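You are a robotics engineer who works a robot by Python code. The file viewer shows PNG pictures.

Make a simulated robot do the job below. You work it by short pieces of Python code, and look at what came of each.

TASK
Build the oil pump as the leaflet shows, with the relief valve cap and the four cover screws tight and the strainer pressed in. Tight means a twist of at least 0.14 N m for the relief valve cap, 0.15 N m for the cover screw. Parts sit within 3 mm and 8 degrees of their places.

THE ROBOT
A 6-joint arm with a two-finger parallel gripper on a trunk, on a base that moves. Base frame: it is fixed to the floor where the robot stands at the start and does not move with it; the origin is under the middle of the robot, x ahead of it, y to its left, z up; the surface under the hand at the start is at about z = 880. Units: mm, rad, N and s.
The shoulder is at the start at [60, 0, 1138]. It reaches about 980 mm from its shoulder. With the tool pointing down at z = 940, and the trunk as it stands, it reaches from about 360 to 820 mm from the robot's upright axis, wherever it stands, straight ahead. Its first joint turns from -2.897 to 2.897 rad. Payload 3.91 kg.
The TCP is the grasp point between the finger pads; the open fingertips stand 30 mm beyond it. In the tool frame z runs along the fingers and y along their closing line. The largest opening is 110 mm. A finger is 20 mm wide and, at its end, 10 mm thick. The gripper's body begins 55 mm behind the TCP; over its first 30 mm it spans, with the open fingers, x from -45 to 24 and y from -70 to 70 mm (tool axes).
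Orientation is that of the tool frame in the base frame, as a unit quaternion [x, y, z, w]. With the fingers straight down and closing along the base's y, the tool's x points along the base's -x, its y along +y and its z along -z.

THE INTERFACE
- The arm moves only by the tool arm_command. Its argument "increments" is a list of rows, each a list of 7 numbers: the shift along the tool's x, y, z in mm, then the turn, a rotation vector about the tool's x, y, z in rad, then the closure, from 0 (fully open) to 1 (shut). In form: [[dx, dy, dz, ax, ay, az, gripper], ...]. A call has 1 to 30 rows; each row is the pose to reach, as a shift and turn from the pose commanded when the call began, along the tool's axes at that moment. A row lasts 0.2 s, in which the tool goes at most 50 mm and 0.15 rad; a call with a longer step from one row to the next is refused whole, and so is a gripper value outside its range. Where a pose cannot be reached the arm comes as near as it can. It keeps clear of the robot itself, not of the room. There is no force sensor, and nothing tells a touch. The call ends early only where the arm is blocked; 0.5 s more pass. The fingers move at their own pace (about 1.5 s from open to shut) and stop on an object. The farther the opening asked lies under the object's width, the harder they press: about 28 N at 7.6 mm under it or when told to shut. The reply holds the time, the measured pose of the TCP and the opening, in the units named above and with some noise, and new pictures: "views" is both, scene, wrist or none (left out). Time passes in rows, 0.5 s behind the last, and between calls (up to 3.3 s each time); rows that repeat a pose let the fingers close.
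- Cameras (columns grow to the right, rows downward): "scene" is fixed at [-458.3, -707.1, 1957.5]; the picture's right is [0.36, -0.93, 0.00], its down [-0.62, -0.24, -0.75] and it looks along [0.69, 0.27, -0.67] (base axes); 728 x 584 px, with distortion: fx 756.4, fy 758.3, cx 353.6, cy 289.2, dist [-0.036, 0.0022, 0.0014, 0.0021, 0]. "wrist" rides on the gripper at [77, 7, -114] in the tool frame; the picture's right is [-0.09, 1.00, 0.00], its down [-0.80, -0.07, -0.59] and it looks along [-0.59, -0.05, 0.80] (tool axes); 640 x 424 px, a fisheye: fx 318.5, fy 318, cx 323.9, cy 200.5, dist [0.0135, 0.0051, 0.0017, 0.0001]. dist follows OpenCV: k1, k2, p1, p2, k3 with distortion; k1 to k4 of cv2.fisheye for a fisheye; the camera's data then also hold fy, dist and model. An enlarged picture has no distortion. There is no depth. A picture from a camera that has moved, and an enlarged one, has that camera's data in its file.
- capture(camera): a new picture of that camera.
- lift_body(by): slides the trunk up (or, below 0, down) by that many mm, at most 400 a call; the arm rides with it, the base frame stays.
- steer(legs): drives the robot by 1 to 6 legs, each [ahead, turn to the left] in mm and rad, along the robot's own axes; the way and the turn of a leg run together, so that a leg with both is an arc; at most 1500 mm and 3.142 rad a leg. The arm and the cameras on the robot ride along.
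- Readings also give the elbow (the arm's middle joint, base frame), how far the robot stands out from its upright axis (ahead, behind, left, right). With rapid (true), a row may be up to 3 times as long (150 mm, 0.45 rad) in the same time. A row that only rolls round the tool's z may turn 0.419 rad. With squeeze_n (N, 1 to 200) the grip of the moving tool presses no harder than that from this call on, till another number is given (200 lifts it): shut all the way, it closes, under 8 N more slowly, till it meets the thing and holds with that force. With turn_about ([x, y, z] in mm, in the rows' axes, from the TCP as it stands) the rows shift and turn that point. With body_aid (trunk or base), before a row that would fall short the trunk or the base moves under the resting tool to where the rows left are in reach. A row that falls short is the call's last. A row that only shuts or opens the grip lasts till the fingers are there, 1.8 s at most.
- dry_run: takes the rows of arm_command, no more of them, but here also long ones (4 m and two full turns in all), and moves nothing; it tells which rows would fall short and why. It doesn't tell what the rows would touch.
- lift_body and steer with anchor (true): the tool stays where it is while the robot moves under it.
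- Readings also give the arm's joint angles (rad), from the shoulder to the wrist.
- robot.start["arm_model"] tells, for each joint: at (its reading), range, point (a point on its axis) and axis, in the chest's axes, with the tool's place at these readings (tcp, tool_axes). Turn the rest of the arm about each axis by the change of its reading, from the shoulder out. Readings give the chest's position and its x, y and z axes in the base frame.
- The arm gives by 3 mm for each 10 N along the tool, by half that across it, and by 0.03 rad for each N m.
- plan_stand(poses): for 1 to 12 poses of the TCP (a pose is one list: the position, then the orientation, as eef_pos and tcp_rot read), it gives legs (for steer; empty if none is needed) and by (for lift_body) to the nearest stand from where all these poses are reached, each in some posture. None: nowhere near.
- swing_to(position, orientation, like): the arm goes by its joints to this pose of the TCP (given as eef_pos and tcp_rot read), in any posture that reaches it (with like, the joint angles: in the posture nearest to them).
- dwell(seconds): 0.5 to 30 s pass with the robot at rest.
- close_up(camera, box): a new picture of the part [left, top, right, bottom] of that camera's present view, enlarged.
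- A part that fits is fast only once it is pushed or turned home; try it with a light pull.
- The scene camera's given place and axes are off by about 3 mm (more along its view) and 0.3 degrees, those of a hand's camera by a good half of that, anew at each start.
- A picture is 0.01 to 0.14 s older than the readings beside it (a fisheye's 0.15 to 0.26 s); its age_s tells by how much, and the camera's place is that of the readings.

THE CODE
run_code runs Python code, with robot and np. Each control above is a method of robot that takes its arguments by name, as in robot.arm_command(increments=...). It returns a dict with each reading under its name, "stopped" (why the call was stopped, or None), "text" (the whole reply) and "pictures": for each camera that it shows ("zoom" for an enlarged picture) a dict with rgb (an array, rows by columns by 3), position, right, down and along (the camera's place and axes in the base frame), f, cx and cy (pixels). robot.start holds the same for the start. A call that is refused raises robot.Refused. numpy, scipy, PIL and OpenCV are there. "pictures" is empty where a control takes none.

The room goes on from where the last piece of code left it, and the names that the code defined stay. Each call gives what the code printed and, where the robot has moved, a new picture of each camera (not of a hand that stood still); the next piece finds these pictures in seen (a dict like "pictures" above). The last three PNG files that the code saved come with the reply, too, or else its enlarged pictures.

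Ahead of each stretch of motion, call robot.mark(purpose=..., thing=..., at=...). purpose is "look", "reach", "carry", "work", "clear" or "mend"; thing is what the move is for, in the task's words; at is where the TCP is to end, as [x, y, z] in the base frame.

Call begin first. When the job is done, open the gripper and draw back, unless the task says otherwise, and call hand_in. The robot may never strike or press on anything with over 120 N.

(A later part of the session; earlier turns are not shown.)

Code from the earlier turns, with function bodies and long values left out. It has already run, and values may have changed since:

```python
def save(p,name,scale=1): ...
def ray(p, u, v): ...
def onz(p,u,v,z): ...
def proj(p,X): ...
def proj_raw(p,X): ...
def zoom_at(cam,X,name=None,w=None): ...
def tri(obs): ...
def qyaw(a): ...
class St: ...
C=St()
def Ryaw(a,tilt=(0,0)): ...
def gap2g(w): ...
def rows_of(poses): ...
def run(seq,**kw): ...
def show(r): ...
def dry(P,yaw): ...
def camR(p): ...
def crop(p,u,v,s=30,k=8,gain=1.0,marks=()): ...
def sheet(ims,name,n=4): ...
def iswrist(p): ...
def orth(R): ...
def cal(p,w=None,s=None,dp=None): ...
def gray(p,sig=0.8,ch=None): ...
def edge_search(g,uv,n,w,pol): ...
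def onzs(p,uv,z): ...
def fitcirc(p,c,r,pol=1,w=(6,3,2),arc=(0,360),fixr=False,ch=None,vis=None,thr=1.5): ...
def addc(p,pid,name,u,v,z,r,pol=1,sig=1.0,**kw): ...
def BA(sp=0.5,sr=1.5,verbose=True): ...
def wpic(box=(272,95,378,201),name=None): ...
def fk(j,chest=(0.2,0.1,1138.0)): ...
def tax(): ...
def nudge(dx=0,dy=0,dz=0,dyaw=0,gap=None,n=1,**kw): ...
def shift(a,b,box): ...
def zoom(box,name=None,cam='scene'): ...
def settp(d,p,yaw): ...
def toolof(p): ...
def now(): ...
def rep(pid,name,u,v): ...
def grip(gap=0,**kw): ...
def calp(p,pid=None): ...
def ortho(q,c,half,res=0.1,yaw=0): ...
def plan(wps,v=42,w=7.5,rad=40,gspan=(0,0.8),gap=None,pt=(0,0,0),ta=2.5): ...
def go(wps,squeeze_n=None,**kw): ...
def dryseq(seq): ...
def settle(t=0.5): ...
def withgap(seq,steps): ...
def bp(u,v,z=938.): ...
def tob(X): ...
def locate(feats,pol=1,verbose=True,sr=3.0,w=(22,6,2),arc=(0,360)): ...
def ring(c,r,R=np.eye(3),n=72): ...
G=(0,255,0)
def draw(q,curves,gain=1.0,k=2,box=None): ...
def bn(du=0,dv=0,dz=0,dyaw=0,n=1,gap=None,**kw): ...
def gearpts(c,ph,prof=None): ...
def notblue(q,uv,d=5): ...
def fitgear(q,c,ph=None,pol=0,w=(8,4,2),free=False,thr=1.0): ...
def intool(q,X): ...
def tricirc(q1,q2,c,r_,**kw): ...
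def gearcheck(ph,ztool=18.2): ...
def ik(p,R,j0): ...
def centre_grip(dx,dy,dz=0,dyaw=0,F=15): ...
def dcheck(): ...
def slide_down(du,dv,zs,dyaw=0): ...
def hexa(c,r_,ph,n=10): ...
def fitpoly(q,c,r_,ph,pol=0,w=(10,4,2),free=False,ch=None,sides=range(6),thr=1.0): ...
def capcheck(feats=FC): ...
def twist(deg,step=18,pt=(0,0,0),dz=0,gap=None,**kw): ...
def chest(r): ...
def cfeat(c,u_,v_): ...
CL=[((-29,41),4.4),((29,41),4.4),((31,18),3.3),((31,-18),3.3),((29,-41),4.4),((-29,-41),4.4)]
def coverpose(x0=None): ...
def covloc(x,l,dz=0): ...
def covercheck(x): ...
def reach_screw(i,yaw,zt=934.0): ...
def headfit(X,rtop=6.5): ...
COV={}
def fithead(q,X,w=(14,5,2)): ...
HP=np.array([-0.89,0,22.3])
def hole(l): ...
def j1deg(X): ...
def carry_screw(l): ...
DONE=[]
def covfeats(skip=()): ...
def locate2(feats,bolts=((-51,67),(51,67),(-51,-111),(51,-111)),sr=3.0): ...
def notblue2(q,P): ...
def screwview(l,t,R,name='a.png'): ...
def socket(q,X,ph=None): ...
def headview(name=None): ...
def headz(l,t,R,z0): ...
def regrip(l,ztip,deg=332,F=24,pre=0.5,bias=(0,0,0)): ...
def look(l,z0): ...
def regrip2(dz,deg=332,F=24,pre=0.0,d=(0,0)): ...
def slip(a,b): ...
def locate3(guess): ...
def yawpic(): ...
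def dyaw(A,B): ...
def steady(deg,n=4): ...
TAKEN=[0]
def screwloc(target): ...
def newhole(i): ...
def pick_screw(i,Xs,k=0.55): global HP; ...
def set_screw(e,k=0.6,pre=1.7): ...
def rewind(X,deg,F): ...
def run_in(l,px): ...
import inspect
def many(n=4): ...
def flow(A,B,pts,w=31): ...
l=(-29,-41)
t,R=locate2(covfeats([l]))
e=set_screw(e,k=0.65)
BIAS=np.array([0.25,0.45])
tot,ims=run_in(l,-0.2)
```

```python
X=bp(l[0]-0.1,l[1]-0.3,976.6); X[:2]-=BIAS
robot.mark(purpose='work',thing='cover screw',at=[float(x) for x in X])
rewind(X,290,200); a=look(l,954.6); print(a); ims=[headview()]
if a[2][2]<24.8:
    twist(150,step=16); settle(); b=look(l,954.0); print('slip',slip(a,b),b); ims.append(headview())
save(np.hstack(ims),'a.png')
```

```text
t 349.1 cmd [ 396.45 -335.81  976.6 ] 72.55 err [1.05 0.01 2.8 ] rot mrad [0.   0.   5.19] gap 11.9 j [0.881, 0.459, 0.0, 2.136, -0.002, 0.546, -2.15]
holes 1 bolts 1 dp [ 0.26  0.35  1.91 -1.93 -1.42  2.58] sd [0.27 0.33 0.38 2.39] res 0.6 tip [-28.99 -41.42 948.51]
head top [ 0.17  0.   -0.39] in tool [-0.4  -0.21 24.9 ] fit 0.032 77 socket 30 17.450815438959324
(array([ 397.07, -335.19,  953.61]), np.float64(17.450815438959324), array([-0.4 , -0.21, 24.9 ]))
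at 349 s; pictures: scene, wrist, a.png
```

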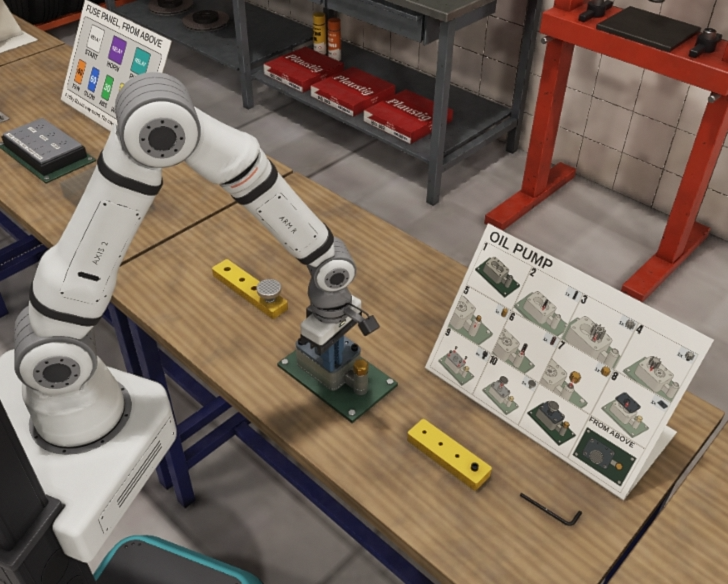

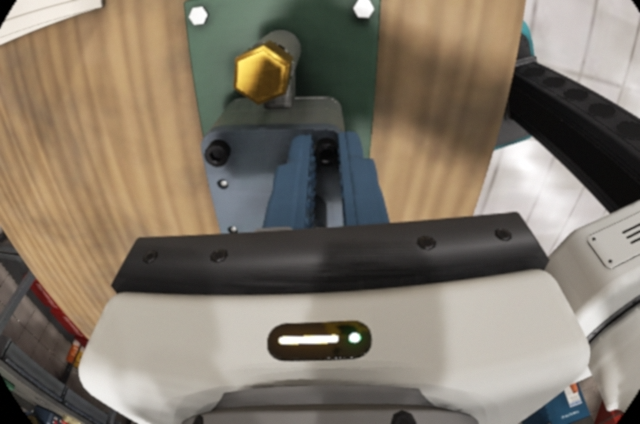

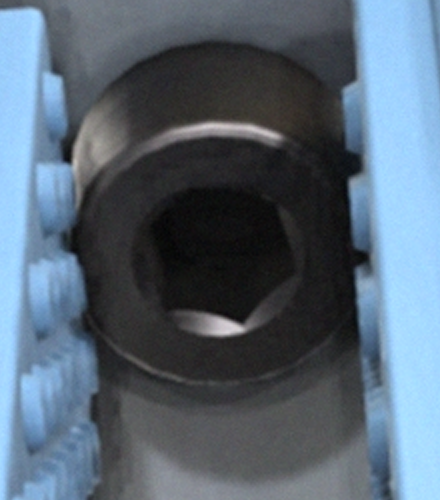

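```python
twist(150,step=16); settle(); b=look(l,954.0); print('slip',slip(a,b),b); ims.append(headview())
save(np.hstack(ims),'a.png')
```

```text
t 351.8 cmd [ 396.45 -335.81  976.6 ] -77.45 err [ 1.35 -1.59  2.3 ] rot mrad [ 1.25  1.56 -0.83] gap 12.0 j [0.881, 0.461, 0.0, 2.135, -0.005, 0.548, 0.475]
holes 3 bolts 2 dp [ 0.14  0.12  1.57  2.31 -1.66 -0.86] sd [0.15 0.16 0.18 1.35] res 0.7 tip [-29.05 -41.56 948.17]
head top [-0.37 -0.22 -0.17] in tool [ 0.47 -0.05 24.34] fit 0.054 80 socket 29 46.450815438959324
slip 29.0 (array([ 396.49, -335.19,  953.83]), np.float64(46.450815438959324), array([ 0.47, -0.05, 24.34]))
at 352 s; pictures: scene, wrist, a.png
```

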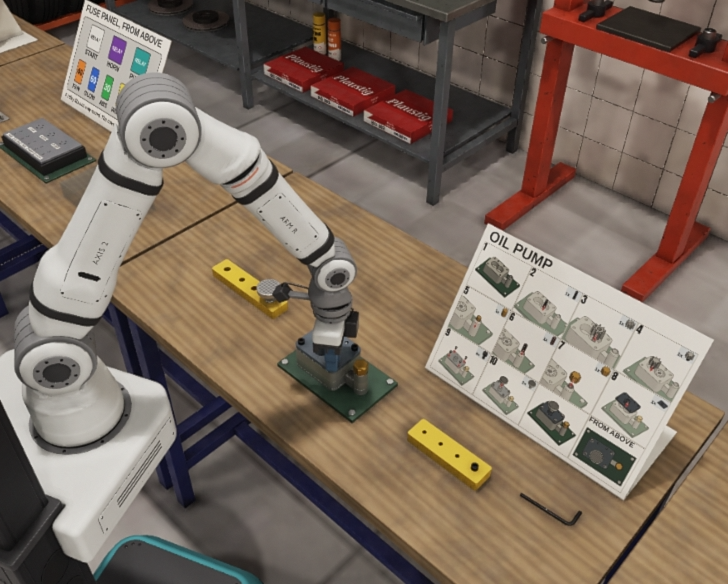

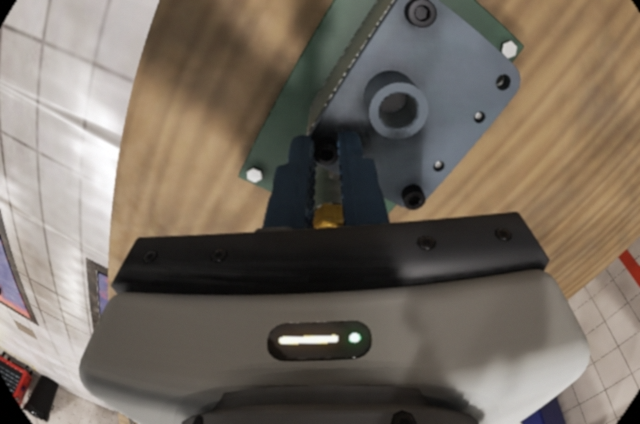

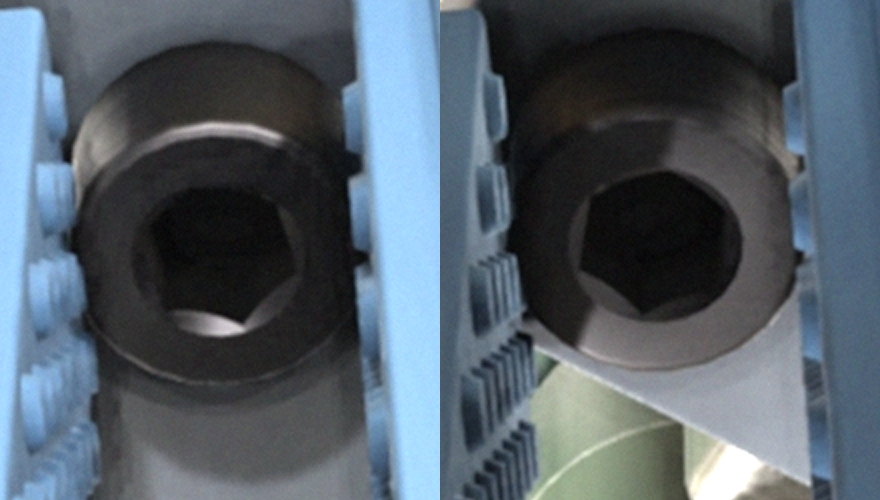

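```python
a=b; ims=[headview()]
twist(30,step=10); settle(); b=look(l,954.0); print('slip',slip(a,b),b); ims.append(headview())
save(np.hstack(ims),'a.png')
```

```text
t 353.4 cmd [ 396.45 -335.81  976.6 ] -107.45 err [1.05 0.51 0.7 ] rot mrad [-5.16  3.65  0.78] gap 12.3 j [0.878, 0.459, 0.0, 2.138, -0.014, 0.543, 1.009]
holes 1 bolts 1 dp [ 0.3   0.32  1.07 -1.24  0.2  -0.39] sd [0.27 0.42 0.93 2.2 ] res 0.4 tip [-28.99 -41.43 947.67]
head top [-0.18 -0.    0.11] in tool [ 0.44 -0.14 23.56] fit 0.049 75 socket 29 16.450815438959324
slip 30.0 (array([ 396.75, -335.06,  954.11]), np.float64(16.450815438959324), array([ 0.44, -0.14, 23.56]))
at 354 s; pictures: scene, wrist, a.png
```

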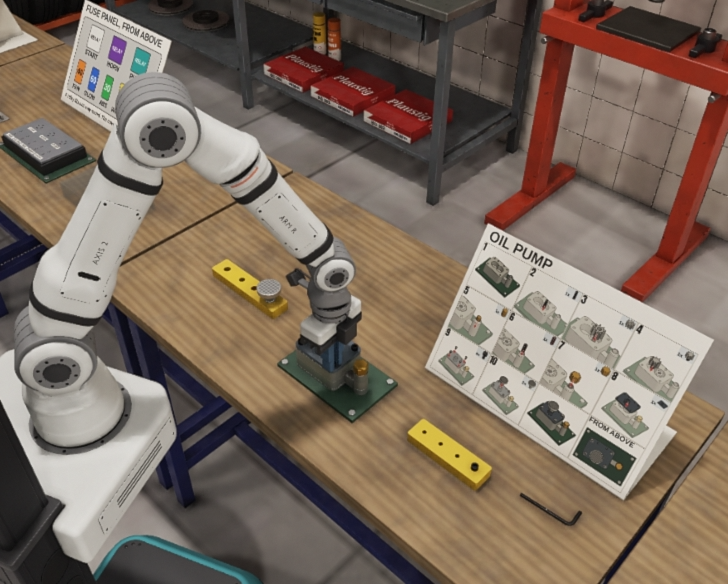

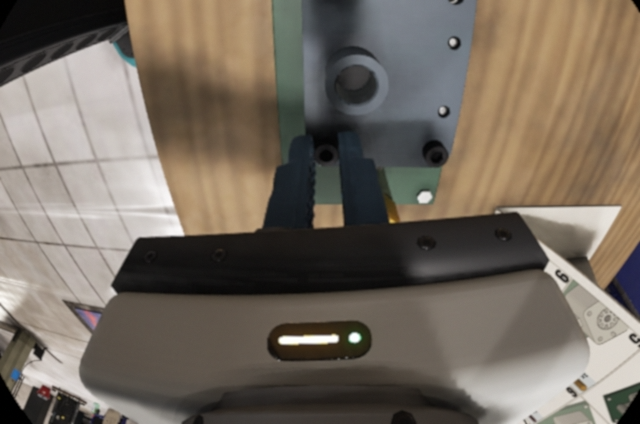

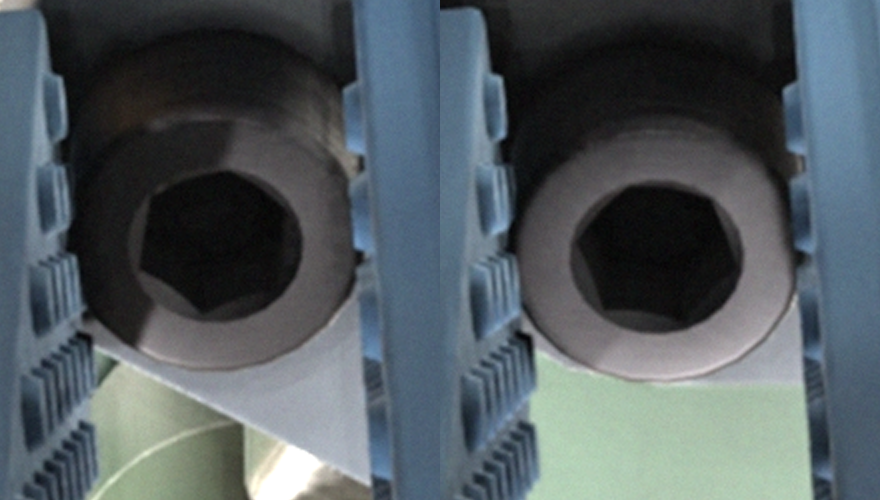

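```python
ja=np.array(C.r['joint angles'])
robot.mark(purpose='clear',thing='cover screw',at=[float(x) for x in C.p])
grip(21); print(ja,C.r['joint angles'])
DONE.append(l); newhole(2)
reach_screw(3,5,zt=932.0); Xs=screwloc(3)
save(headview(),'a.png')
```

```text
t 354.7 cmd [ 396.45 -335.81  976.6 ] -107.45 err [ 1.15 -0.49  0.5 ] rot mrad [-2.37  3.23  6.37] gap 21.0 j [0.878, 0.463, 0.0, 2.136, -0.007, 0.543, 0.998]
[ 0.88  0.46  0.    2.14 -0.01  0.54  1.01] [0.878, 0.463, 0.0, 2.136, -0.007, 0.543, 0.998]
hole 2 [   0.03 -308.19  902.  ] (np.float64(4.004015508520342), 0.02771447840168273, 90)
t 358.4 cmd [ 306.52 -625.92  932.  ] 5.0 err [ 1.68 -0.48  0.1 ] rot mrad [-1.91 -2.09  0.76] gap 25.0 j [1.281, 0.934, 0.0, 1.33, 0.003, 0.873, -1.37]
n 3 dp [ 0.88  0.52  1.54 -0.1   0.03  1.1 ] res 0.3 head top in tool [ 0.97 -0.45 23.54] (np.float64(-0.08), 0.022, 77)
at 359 s; pictures: scene, wrist, a.png
```

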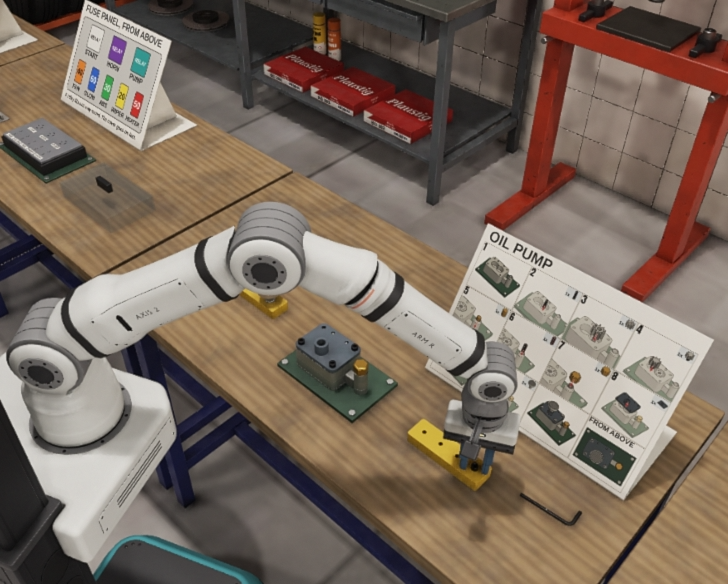

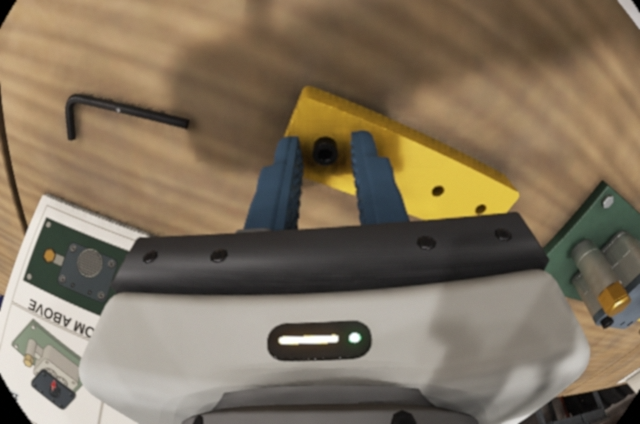

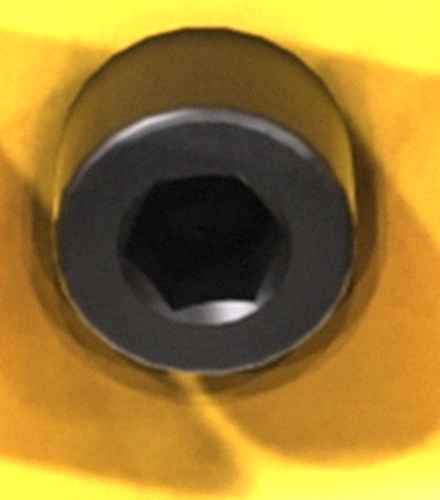

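```python
pick_screw(3,Xs); print(HP)
l=(29,41); carry_screw(l); TAKEN.append(3); t,R=locate2(covfeats([l])); e=screwview(l,t,R)
```

```text
t 360.5 cmd [ 306.23 -626.2   930.91] 5.0 err [-0.03  0.3   1.19] rot mrad [-1.91 -2.09 -1.23] gap 12.8 j [1.281, 0.935, 0.0, 1.33, 0.003, 0.874, -1.368]
n 4 dp [ 0.02  0.34  2.38 -1.3   1.25  0.28] res 2.0 head top in tool [-0.2  -0.02 23.29] (np.float64(-0.02), 0.02, 70)
[-0.2   0.   23.29]
t 364.6 cmd [ 482.19 -282.25  991.59] 128.08 err [-1.19  1.45  0.31] rot mrad [ 1.75  3.6  -0.49] gap 12.7 j [0.661, 0.471, 0.0, 2.054, -0.002, 0.62, -2.894]
12.7
holes 0 bolts 1 dp [ 0.19  1.    0.34  0.39 -0.12  0.1 ] sd [0.35 0.62 1.43 3.  ] res 0.1 tip [ 28.97  41.76 961.93]
screw tip [-0.21  0.86  2.34]
at 365 s; pictures: scene, wrist, a.png
```

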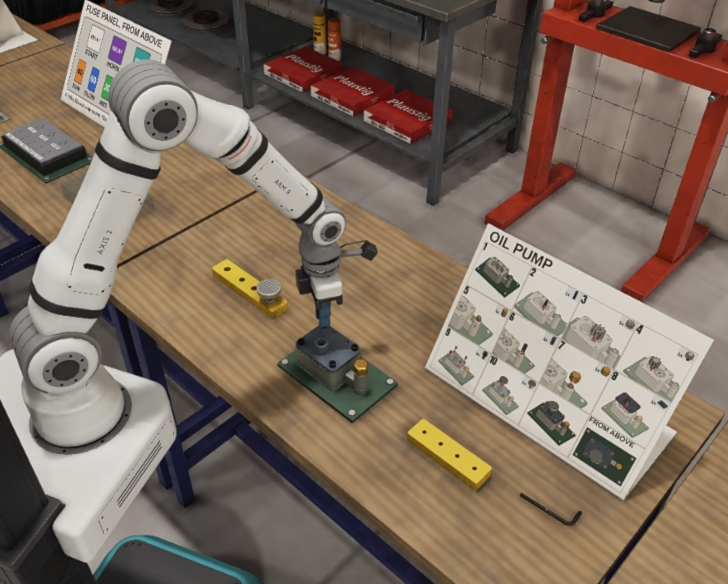

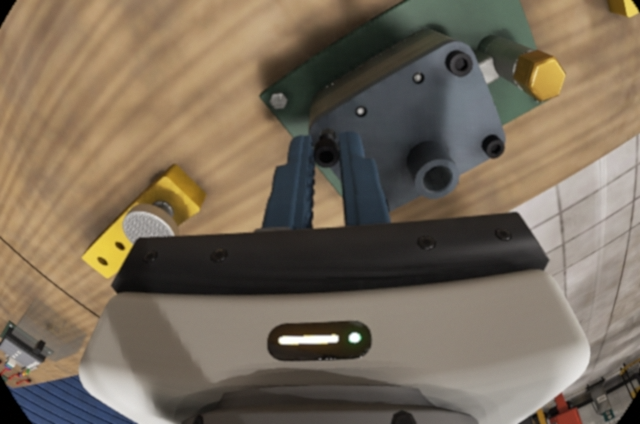

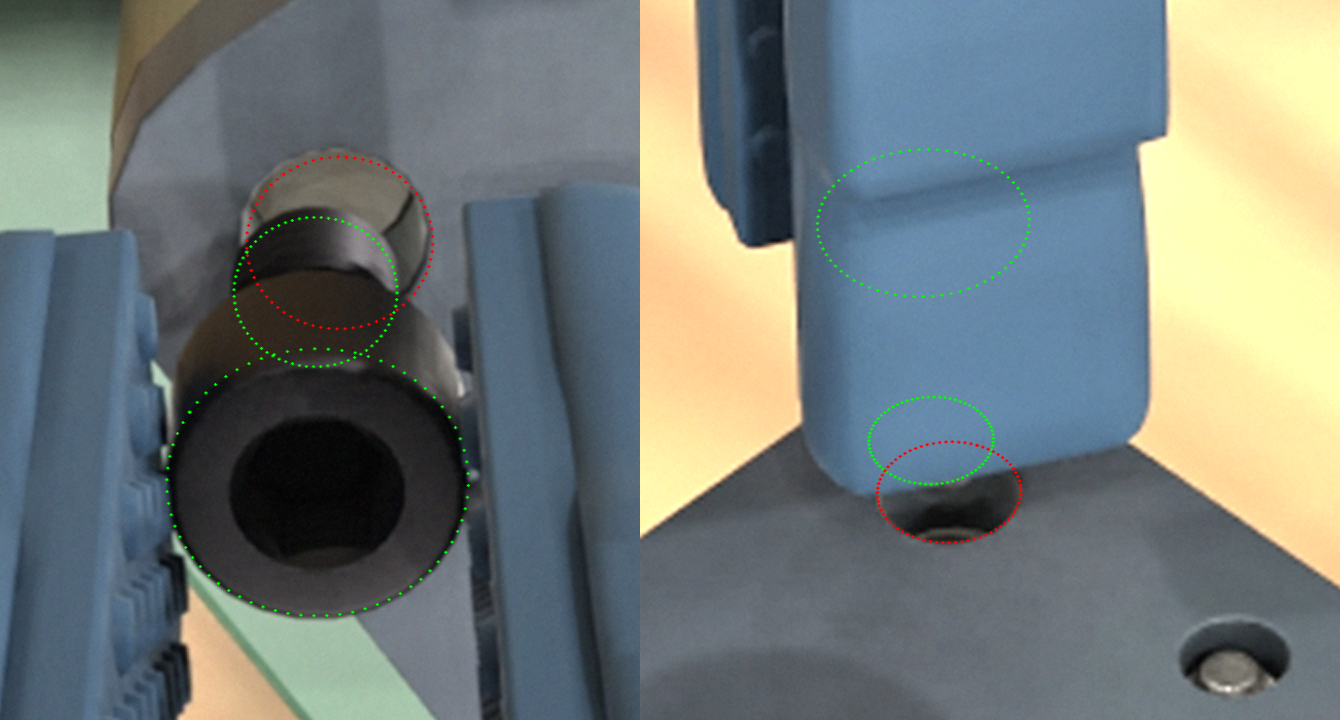

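```python
print(CL, {k:tob(v) for k,v in COV.items()})
for k,r_ in CL:
    if k in DONE or k==l: continue
    p=zoom_at('wrist',COV[k],None); q=cal(p,dp=C.dp)
    for kw in (dict(pol=0,thr=0.6,w=(18,5,2)),dict(pol=1,thr=0.6,w=(18,5,2)),dict(pol=1,thr=0.3,w=(12,4,2))):
        c=fitcirc(q,COV[k],r_+0.05,**kw); print(k,tob(c[0]),c[1:])
save(draw(q,[(ring(COV[k],r_),G)],2.5),'a.png')
```

```text
[((-29, 41), 4.4), ((29, 41), 4.4), ((31, 18), 3.3), ((31, -18), 3.3), ((29, -41), 4.4), ((-29, -41), 4.4)] {(-29, 41): array([-29.13,  40.47, 946.  ]), (29, 41): array([ 28.82,  40.43, 946.  ]), (31, 18): array([ 30.87,  17.45, 946.  ]), (31, -18): array([ 30.9 , -18.56, 946.  ]), (29, -41): array([ 28.94, -41.55, 946.  ]), (-29, -41): array([-29.  , -41.53, 946.  ])}
(31, 18) [ 30.43  17.12 946.  ] (np.float64(2.6434063658361384), 0.0476174878669513, 54)
(31, 18) [ 31.22  17.4  946.  ] (np.float64(3.419166146759009), 0.024610694772967623, 89)
(31, 18) [ 31.22  17.4  946.  ] (np.float64(3.4181603740298305), 0.025283978518047423, 89)
(31, -18) [ 30.82 -19.   946.  ] (np.float64(2.7616390238936), 0.05368026128127168, 54)
(31, -18) [ 31.38 -18.47 946.  ] (np.float64(3.4269996008105843), 0.021413853611777833, 88)
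(31, -18) [ 31.38 -18.47 946.  ] (np.float64(3.430084427101309), 0.02308475424797951, 89)
at 365 s; pictures: a.png
```

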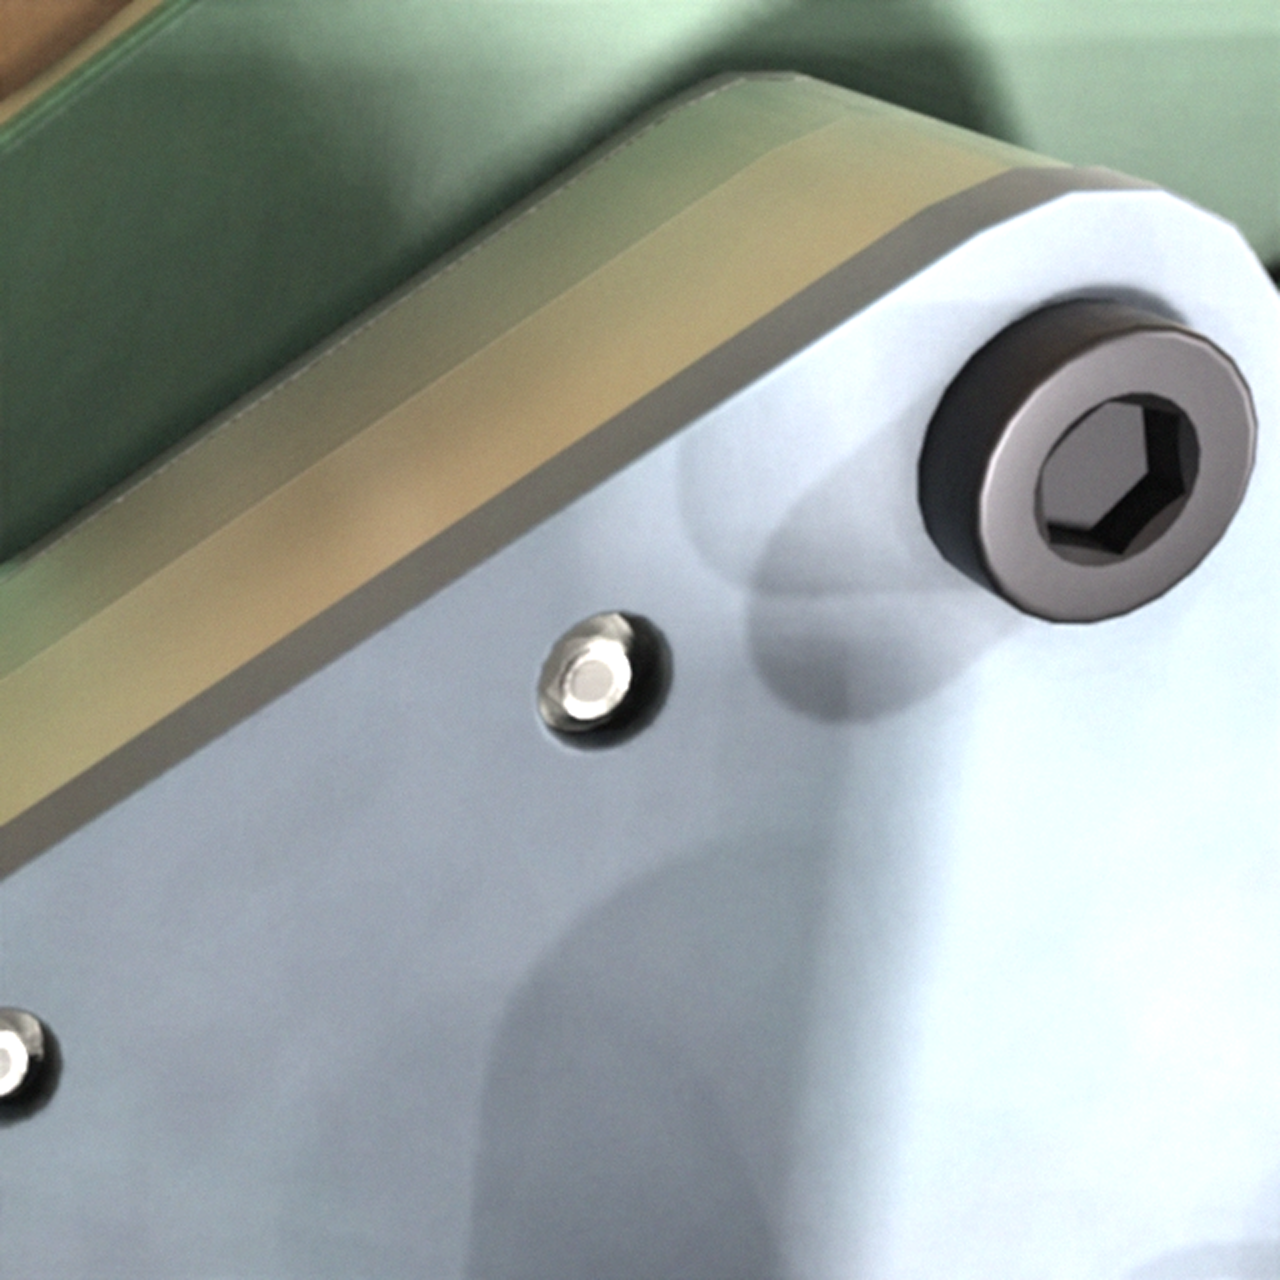

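```python
def covfeats(skip=()):
    return [(COV[k],r_+0.07,dict(pol=pl,thr=0.6,w=(18,5,2))) for k,r_ in CL if k not in skip and k not in DONE for pl in (0,1)]
t,R=locate2(covfeats([l])); e=screwview(l,t,R)
for k in DONE:
    X=bp(k[0]-0.15,k[1]-0.2,954)
    try:
        p=zoom_at('wrist',X-[0,0,4],None); q=cal(p,dp=C.dp); h=fithead(q,X); print(k,tob(h[0]),h[1:])
    except Exception as ex: print(k,ex)
```

```text
holes 1 bolts 1 dp [ 0.05  1.08  1.09 -1.4  -0.82 -1.75] sd [0.34 0.22 0.82 2.78] res 0.7 tip [ 28.84  41.74 962.68]
screw tip [-0.32  0.82  3.09]
(-29, 41) [-29.16  40.88 954.  ] (np.float64(0.09), 0.027, 9)
(29, -41) [ 28.66 -41.34 954.  ] (np.float64(0.03), 0.022, 78)
(-29, -41) [-29.2  -41.28 954.  ] (np.float64(-0.01), 0.004, 80)
at 365 s; pictures: a.png
```

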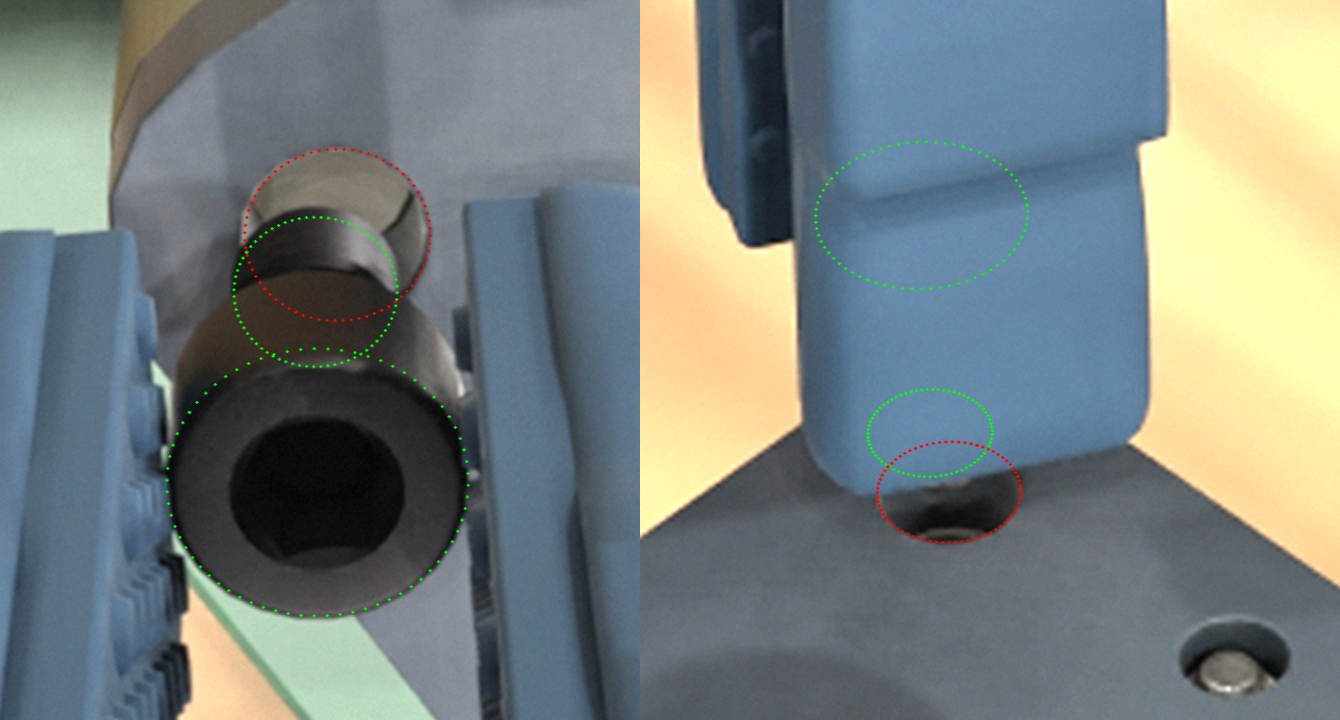

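```python
src=inspect.getsource(locate2)
src=src.replace("    nh=len(ob)\n","""    for k in DONE:
        X=bp(k[0]-0.2,k[1]-0.25,954); p=pic(X-[0,0,4])
        if p is None: continue
        q=cal(p)
        if not notblue2(q,ring(X-[0,0,4],8.5,n=16)): continue
        try: h=fithead(q,X,w=(20,6,2))
        except Exception: continue
        if h[2]<0.05 and abs(h[1])<0.15 and h[3]>65: ob.append((p,proj(q,h[0]-[0,0,4]),X-[0,0,4],1.0))
    nh=len(ob)
""")
exec(src)
t,R=locate2(covfeats([l])); e=screwview(l,t,R)
e=set_screw(e,k=0.65,pre=1.7)
```

```text
holes 3 bolts 1 dp [ 0.02  1.1   0.97 -1.12 -0.82 -1.43] sd [0.14 0.14 0.23 1.32] res 0.9 tip [ 28.8   41.75 962.56]
screw tip [-0.36  0.84  2.97]
t 366.8 cmd [ 482.06 -283.    979.82] 128.08 err [-0.86 -0.4   1.18] rot mrad [ 1.75  3.59 -2.29] gap 12.4 j [0.663, 0.494, 0.0, 2.056, 0.0, 0.595, -2.896]
holes 4 bolts 1 dp [ 0.21  0.45  2.2  -1.8  -0.8  -2.12] sd [0.12 0.11 0.2  1.25] res 1.1 tip [ 29.41  40.46 952.03]
screw tip [ 0.25 -0.46 -7.56]
at 367 s; pictures: scene, wrist, a.png
```

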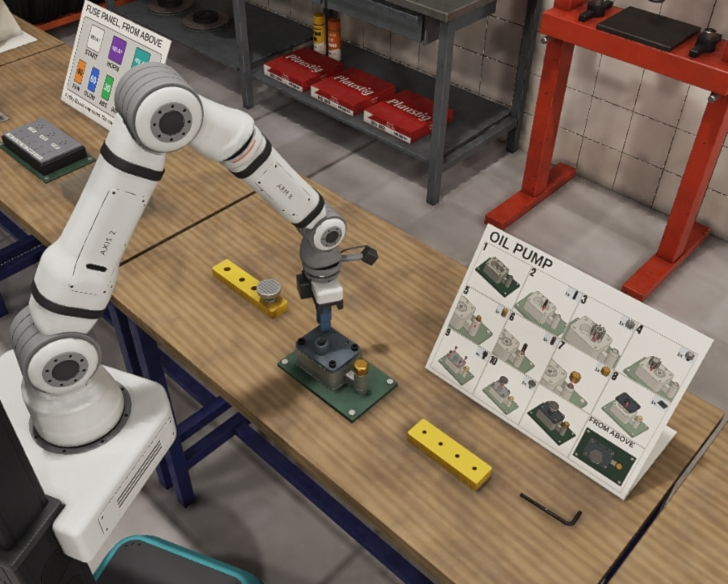

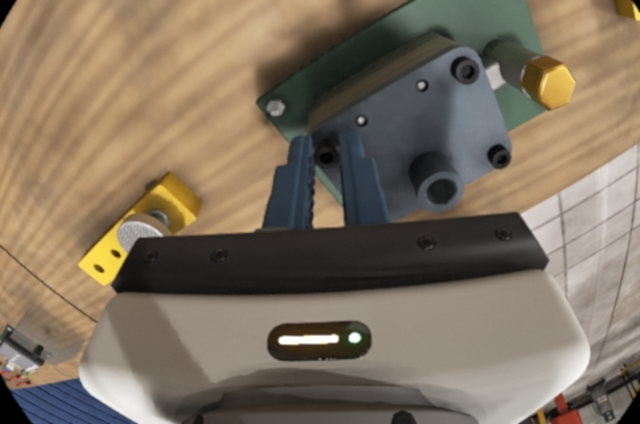

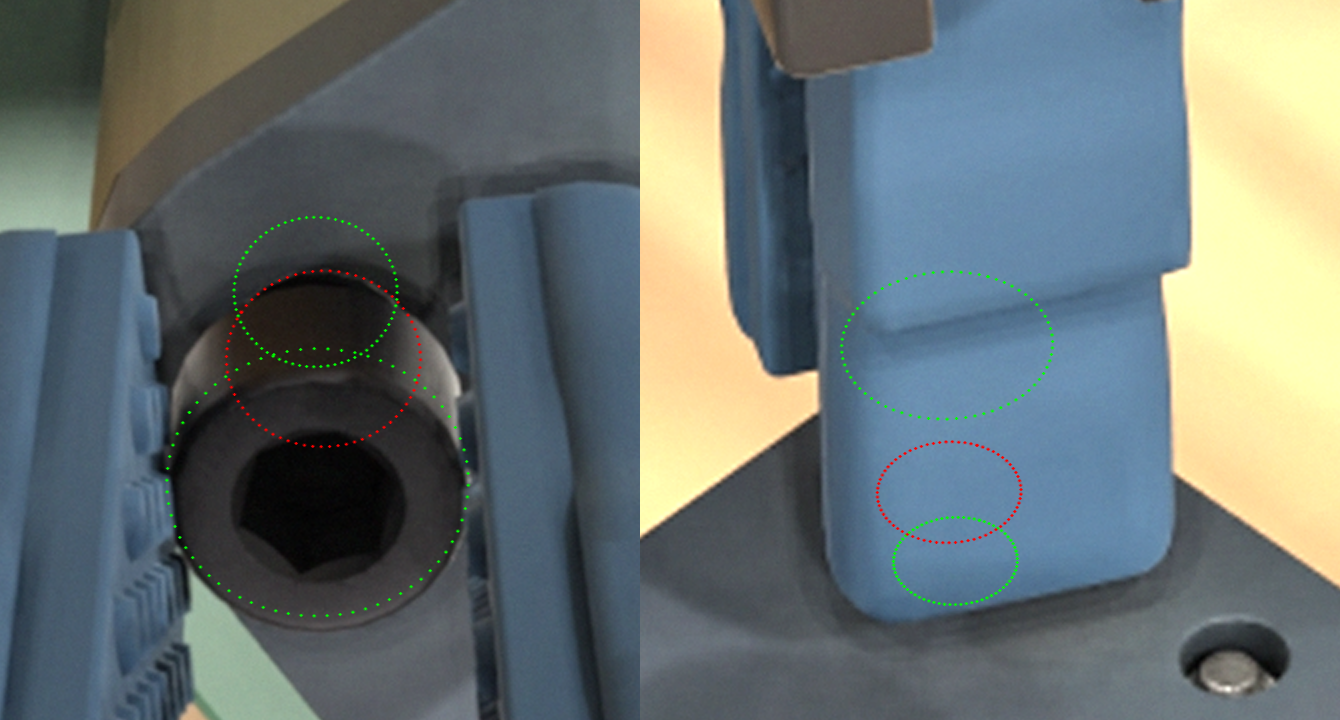

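```python
a=look(l,959); print(a)
assert 958.2<a[0][2]<959.6
BIAS=np.array([0.1,0.5])
tot,ims=run_in(l,float(np.clip(a[2][0],-0.8,0.3)))
save(np.vstack([np.hstack(ims[0::2]),np.hstack(ims[1::2])])[::2,::2],'a.png')
```

```text
holes 4 bolts 1 dp [ 0.24  0.43  2.17 -1.8  -0.47 -2.46] sd [0.12 0.11 0.2  1.26] res 0.9 tip [ 29.43  40.46 952.  ]
head top [-0.14 -0.21  5.37] in tool [-0.65  0.   22.62] fit 0.034 84 socket 50 41.92308096138083
(array([ 481.91, -282.1 ,  959.37]), np.float64(41.92308096138083), array([-0.65,  0.  , 22.62]))
holes 4 bolts 1 dp [ 0.21  0.45  2.2  -1.8  -0.79 -2.11] sd [0.12 0.11 0.2  1.25] res 1.1 tip [ 29.4   40.46 952.03]
head top [-0.15 -0.22  5.45] in tool [-0.62 -0.   22.57] fit 0.042 83 socket 51 42.92308096138083
t 371.1 cmd [ 482.25 -282.77  979.82] -204.92 err [ 0.35 -0.73  0.08] rot mrad [4.11 9.33 1.77] gap 12.0 j [0.663, 0.499, 0.0, 2.053, -0.002, 0.599, 2.915]
holes 3 bolts 1 dp [ 0.57  0.34  1.17  1.82  0.5  26.98] sd [0.2  0.13 0.24 2.11] res 1.4 tip [ 29.79  40.88 950.99]
head top [-0.01 -0.06  4.17] in tool [-0.8  -0.06 22.82] fit 0.024 85 socket 22 46.92308096138083
== total 329.0
t 376.1 cmd [ 481.82 -282.69  979.85] 128.08 err [1.78 0.29 0.15] rot mrad [-0.92  2.67  3.98] gap 12.1 j [0.661, 0.494, 0.0, 2.059, -0.003, 0.59, -2.899]
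holes 3 bolts 1 dp [ 0.35  0.33  1.58 -1.03 -1.56  2.12] sd [0.18 0.12 0.26 1.5 ] res 0.8 tip [ 29.25  40.63 951.43]
head top [-0.04 -0.06  4.04] in tool [-0.4  -0.13 23.39] fit 0.045 74 socket 21 12.923080961380833
t 380.5 cmd [ 481.82 -282.69  979.85] -204.92 err [ 1.48 -0.51  0.25] rot mrad [-1.09  4.34 -0.61] gap 12.0 j [0.661, 0.496, 0.0, 2.059, -0.003, 0.588, 2.916]
holes 3 bolts 2 dp [ 0.5   0.51  0.65 -0.54 -2.11 -0.99] sd [0.18 0.09 0.24 1.38] res 1.1 tip [ 29.33  40.87 950.5 ]
head top [-0.   -0.02  3.14] in tool [-0.32 -0.1  23.36] fit 0.031 82 socket 48 12.923080961380833
== total 662.0 slip 0.0
t 385.5 cmd [ 481.82 -282.69  978.7 ] 128.08 err [ 0.68 -0.61  0.7 ] rot mrad [-0.92  2.67 -3.17] gap 12.1 j [0.663, 0.496, 0.0, 2.059, -0.003, 0.585, -2.894]
holes 4 bolts 1 dp [ 0.8  -0.37  1.47 -1.45 -4.4  -1.42] sd [0.12 0.11 0.21 1.25] res 1.4 tip [ 30.02  40.17 950.17]
head top [-0.11 -0.17  3.04] in tool [-1.28 -0.04 23.12] fit 0.047 74 socket 48 39.92308096138083
t 389.9 cmd [ 481.82 -282.69  978.7 ] -204.92 err [0.08 0.89 0.3 ] rot mrad [ 0.86  3.91 -0.61] gap 12.0 j [0.661, 0.497, 0.0, 2.059, -0.003, 0.586, 2.916]
holes 3 bolts 2 dp [ 0.68  0.4   0.63  0.04 -1.97 -1.55] sd [0.17 0.08 0.24 1.39] res 1.0 tip [ 29.53  40.85 949.33]
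head top [-0.   -0.04  2.01] in tool [-0.53 -0.09 23.32] fit 0.024 82 socket 24 48.92308096138083
== total 986.0 slip 9.0
t 395.3 cmd [ 481.82 -282.69  977.55] 128.08 err [0.88 0.29 2.55] rot mrad [-1.8   0.88  3.98] gap 12.1 j [0.663, 0.497, 0.0, 2.058, 0.002, 0.588, -2.904]
holes 2 bolts 1 dp [ 0.68 -0.05  3.24  0.02 -1.5   0.91] sd [0.18 0.11 0.28 1.83] res 0.5 tip [ 29.69  40.44 950.79]
head top [-0.07 -0.1   1.67] in tool [-0.88 -0.04 25.12] fit 0.048 75 socket 24 15.923080961380833
t 399.1 cmd [ 481.82 -282.69  977.55] -204.92 err [-0.22 -0.81  0.45] rot mrad [ 0.43  1.95 -0.61] gap 12.0 j [0.663, 0.499, 0.0, 2.058, 0.0, 0.586, 2.915]
holes 3 bolts 2 dp [ 0.79  0.28  1.89  1.12 -4.83  8.93] sd [0.19 0.09 0.24 1.62] res 1.1 tip [ 29.74  40.85 949.44]
head top [-0.01 -0.05  0.77] in tool [-0.72 -0.1  24.67] fit 0.036 86 socket 51 15.923080961380833
== total 1319.0 slip 0.0
at 399 s; pictures: scene, wrist, a.png
```

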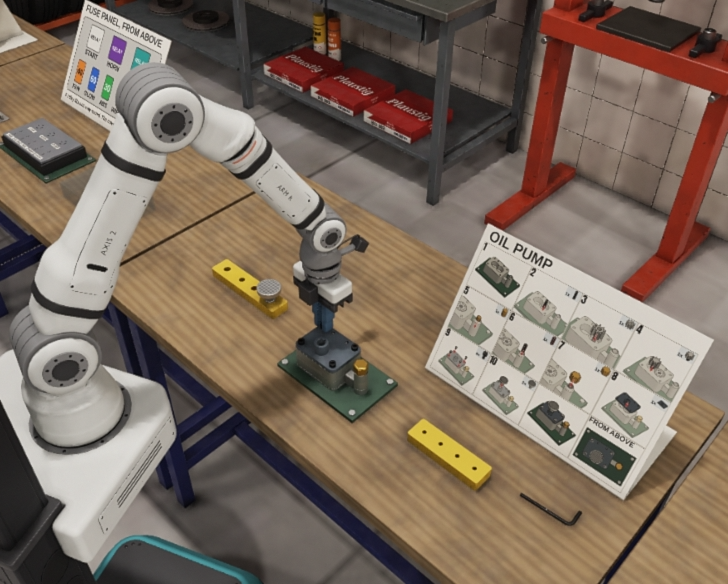

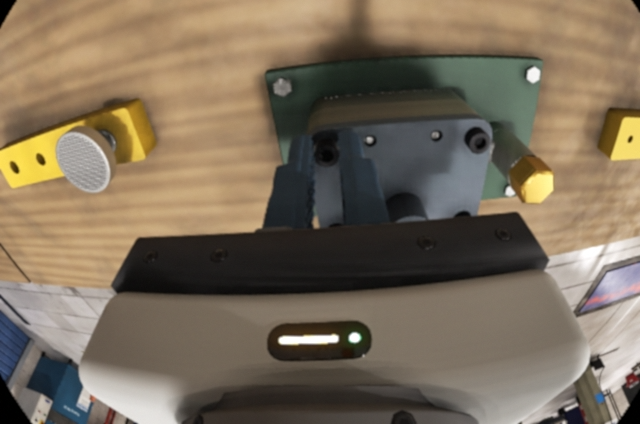

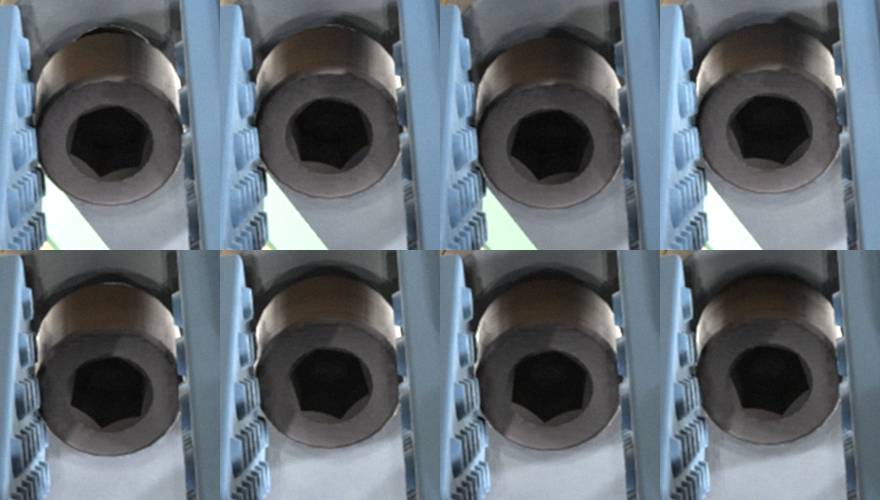

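```python
ST=np.array([556.7,-128.4,934.5])
sp1=zoom([45,95,150,200],None,'wrist'); sq1=cal(sp1,dp=C.dp)
save(draw(sq1,[],1.6),'s1.png')
X=bp(l[0]-0.1,l[1]-0.2,976.2); X[:2]-=np.array([0.45,0.4])
robot.mark(purpose='work',thing='cover screw',at=[float(x) for x in X])
rewind(X,300,200); a=look(l,954.6); print(a); ims=[headview()]
save(np.hstack(ims),'a.png')
```

```text
t 403.8 cmd [ 481.5 -282.5  976.2] 95.08 err [ 1.3 -1.2 -0.4] rot mrad [-1.6   4.18  1.98] gap 11.8 j [0.663, 0.503, 0.0, 2.059, -0.003, 0.581, -2.321]
holes 4 bolts 1 dp [ 0.4  -0.63  0.81 -2.67 -0.39  1.37] sd [0.08 0.08 0.16 0.94] res 0.5 tip [ 29.3   39.76 947.01]
head top [-0.16 -0.07  0.22] in tool [-1.23 -0.14 22.78] fit 0.025 81 socket 51 15.923080961380833
(array([ 481.95, -281.96,  954.22]), np.float64(15.923080961380833), array([-1.23, -0.14, 22.78]))
at 404 s; pictures: scene, wrist, s1.png, a.png
```

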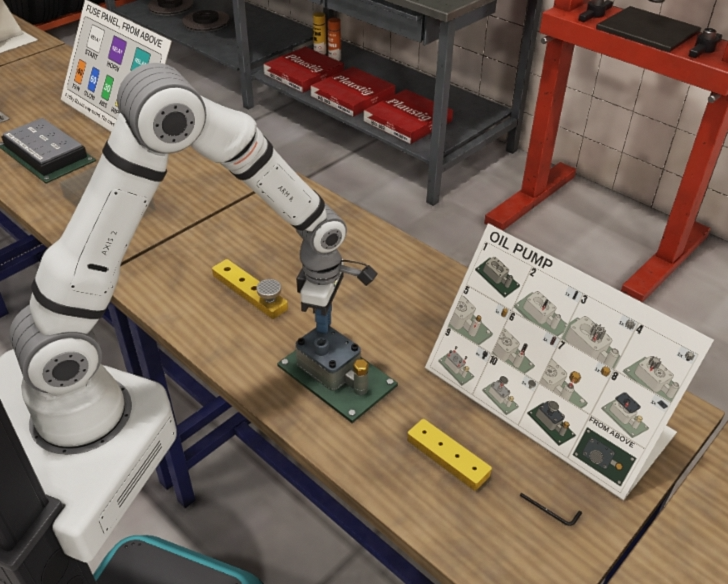

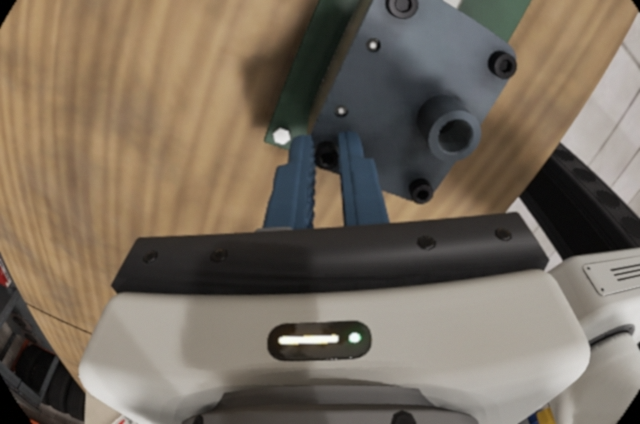

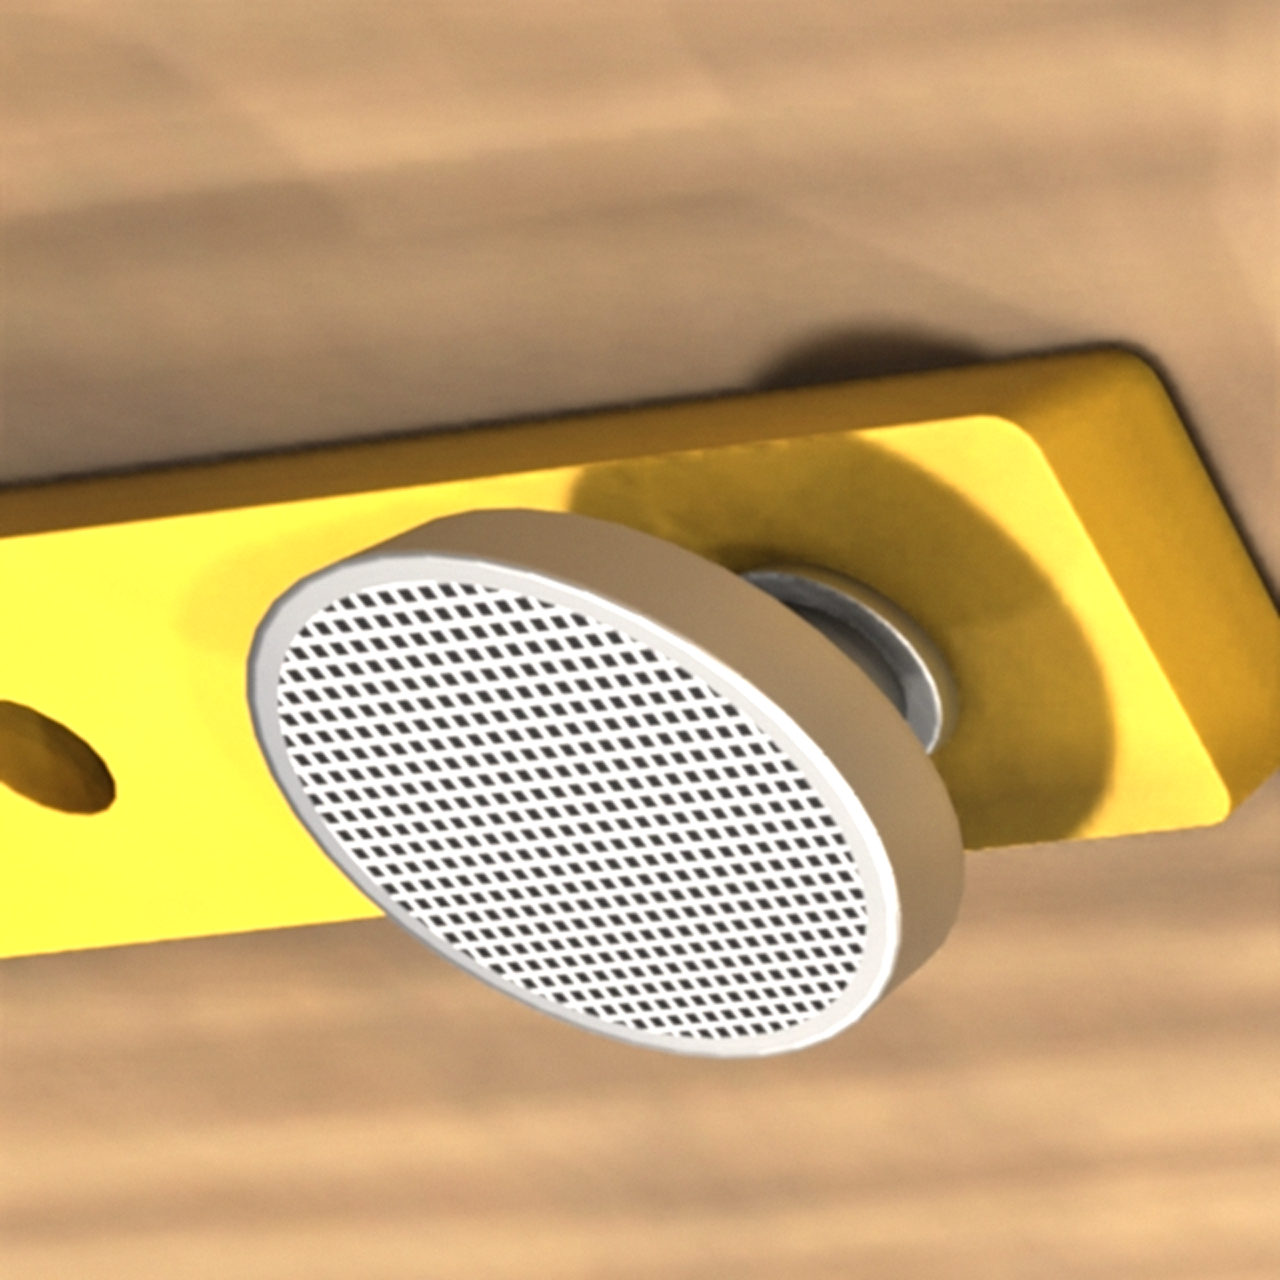

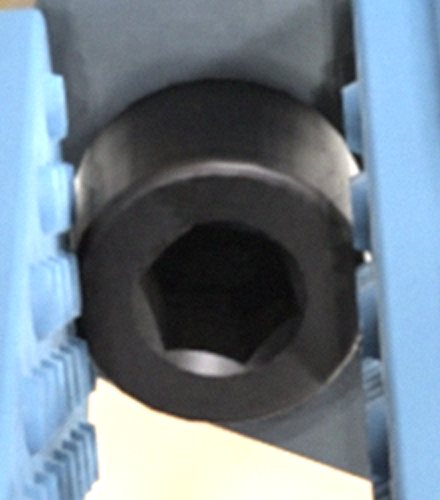

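```python
twist(160,step=16,pt=(-0.6,0,0)); settle(); b=look(l,954.0); print('slip',slip(a,b),b); ims.append(headview())
save(np.hstack(ims),'a.png')
```

```text
t 406.6 cmd [ 481.2  -281.36  976.2 ] -64.92 err [-0.1  -1.64 -0.2 ] rot mrad [ 1.07  1.69 -0.18] gap 11.9 j [0.661, 0.501, 0.0, 2.065, 0.0, 0.579, 0.471]
holes 1 bolts 2 dp [ 0.08  0.59  0.96  2.29 -1.1   2.59] sd [0.2  0.26 0.27 1.5 ] res 0.7 tip [ 27.77  41.84 947.16]
head top [-0.17 -0.16 -0.42] in tool [-1.45 -0.01 23.58] fit 0.026 90 socket 42 46.92308096138083
slip 31.0 (array([ 481.91, -282.04,  953.58]), np.float64(46.92308096138083), array([-1.45, -0.01, 23.58]))
at 407 s; pictures: scene, wrist, a.png
```

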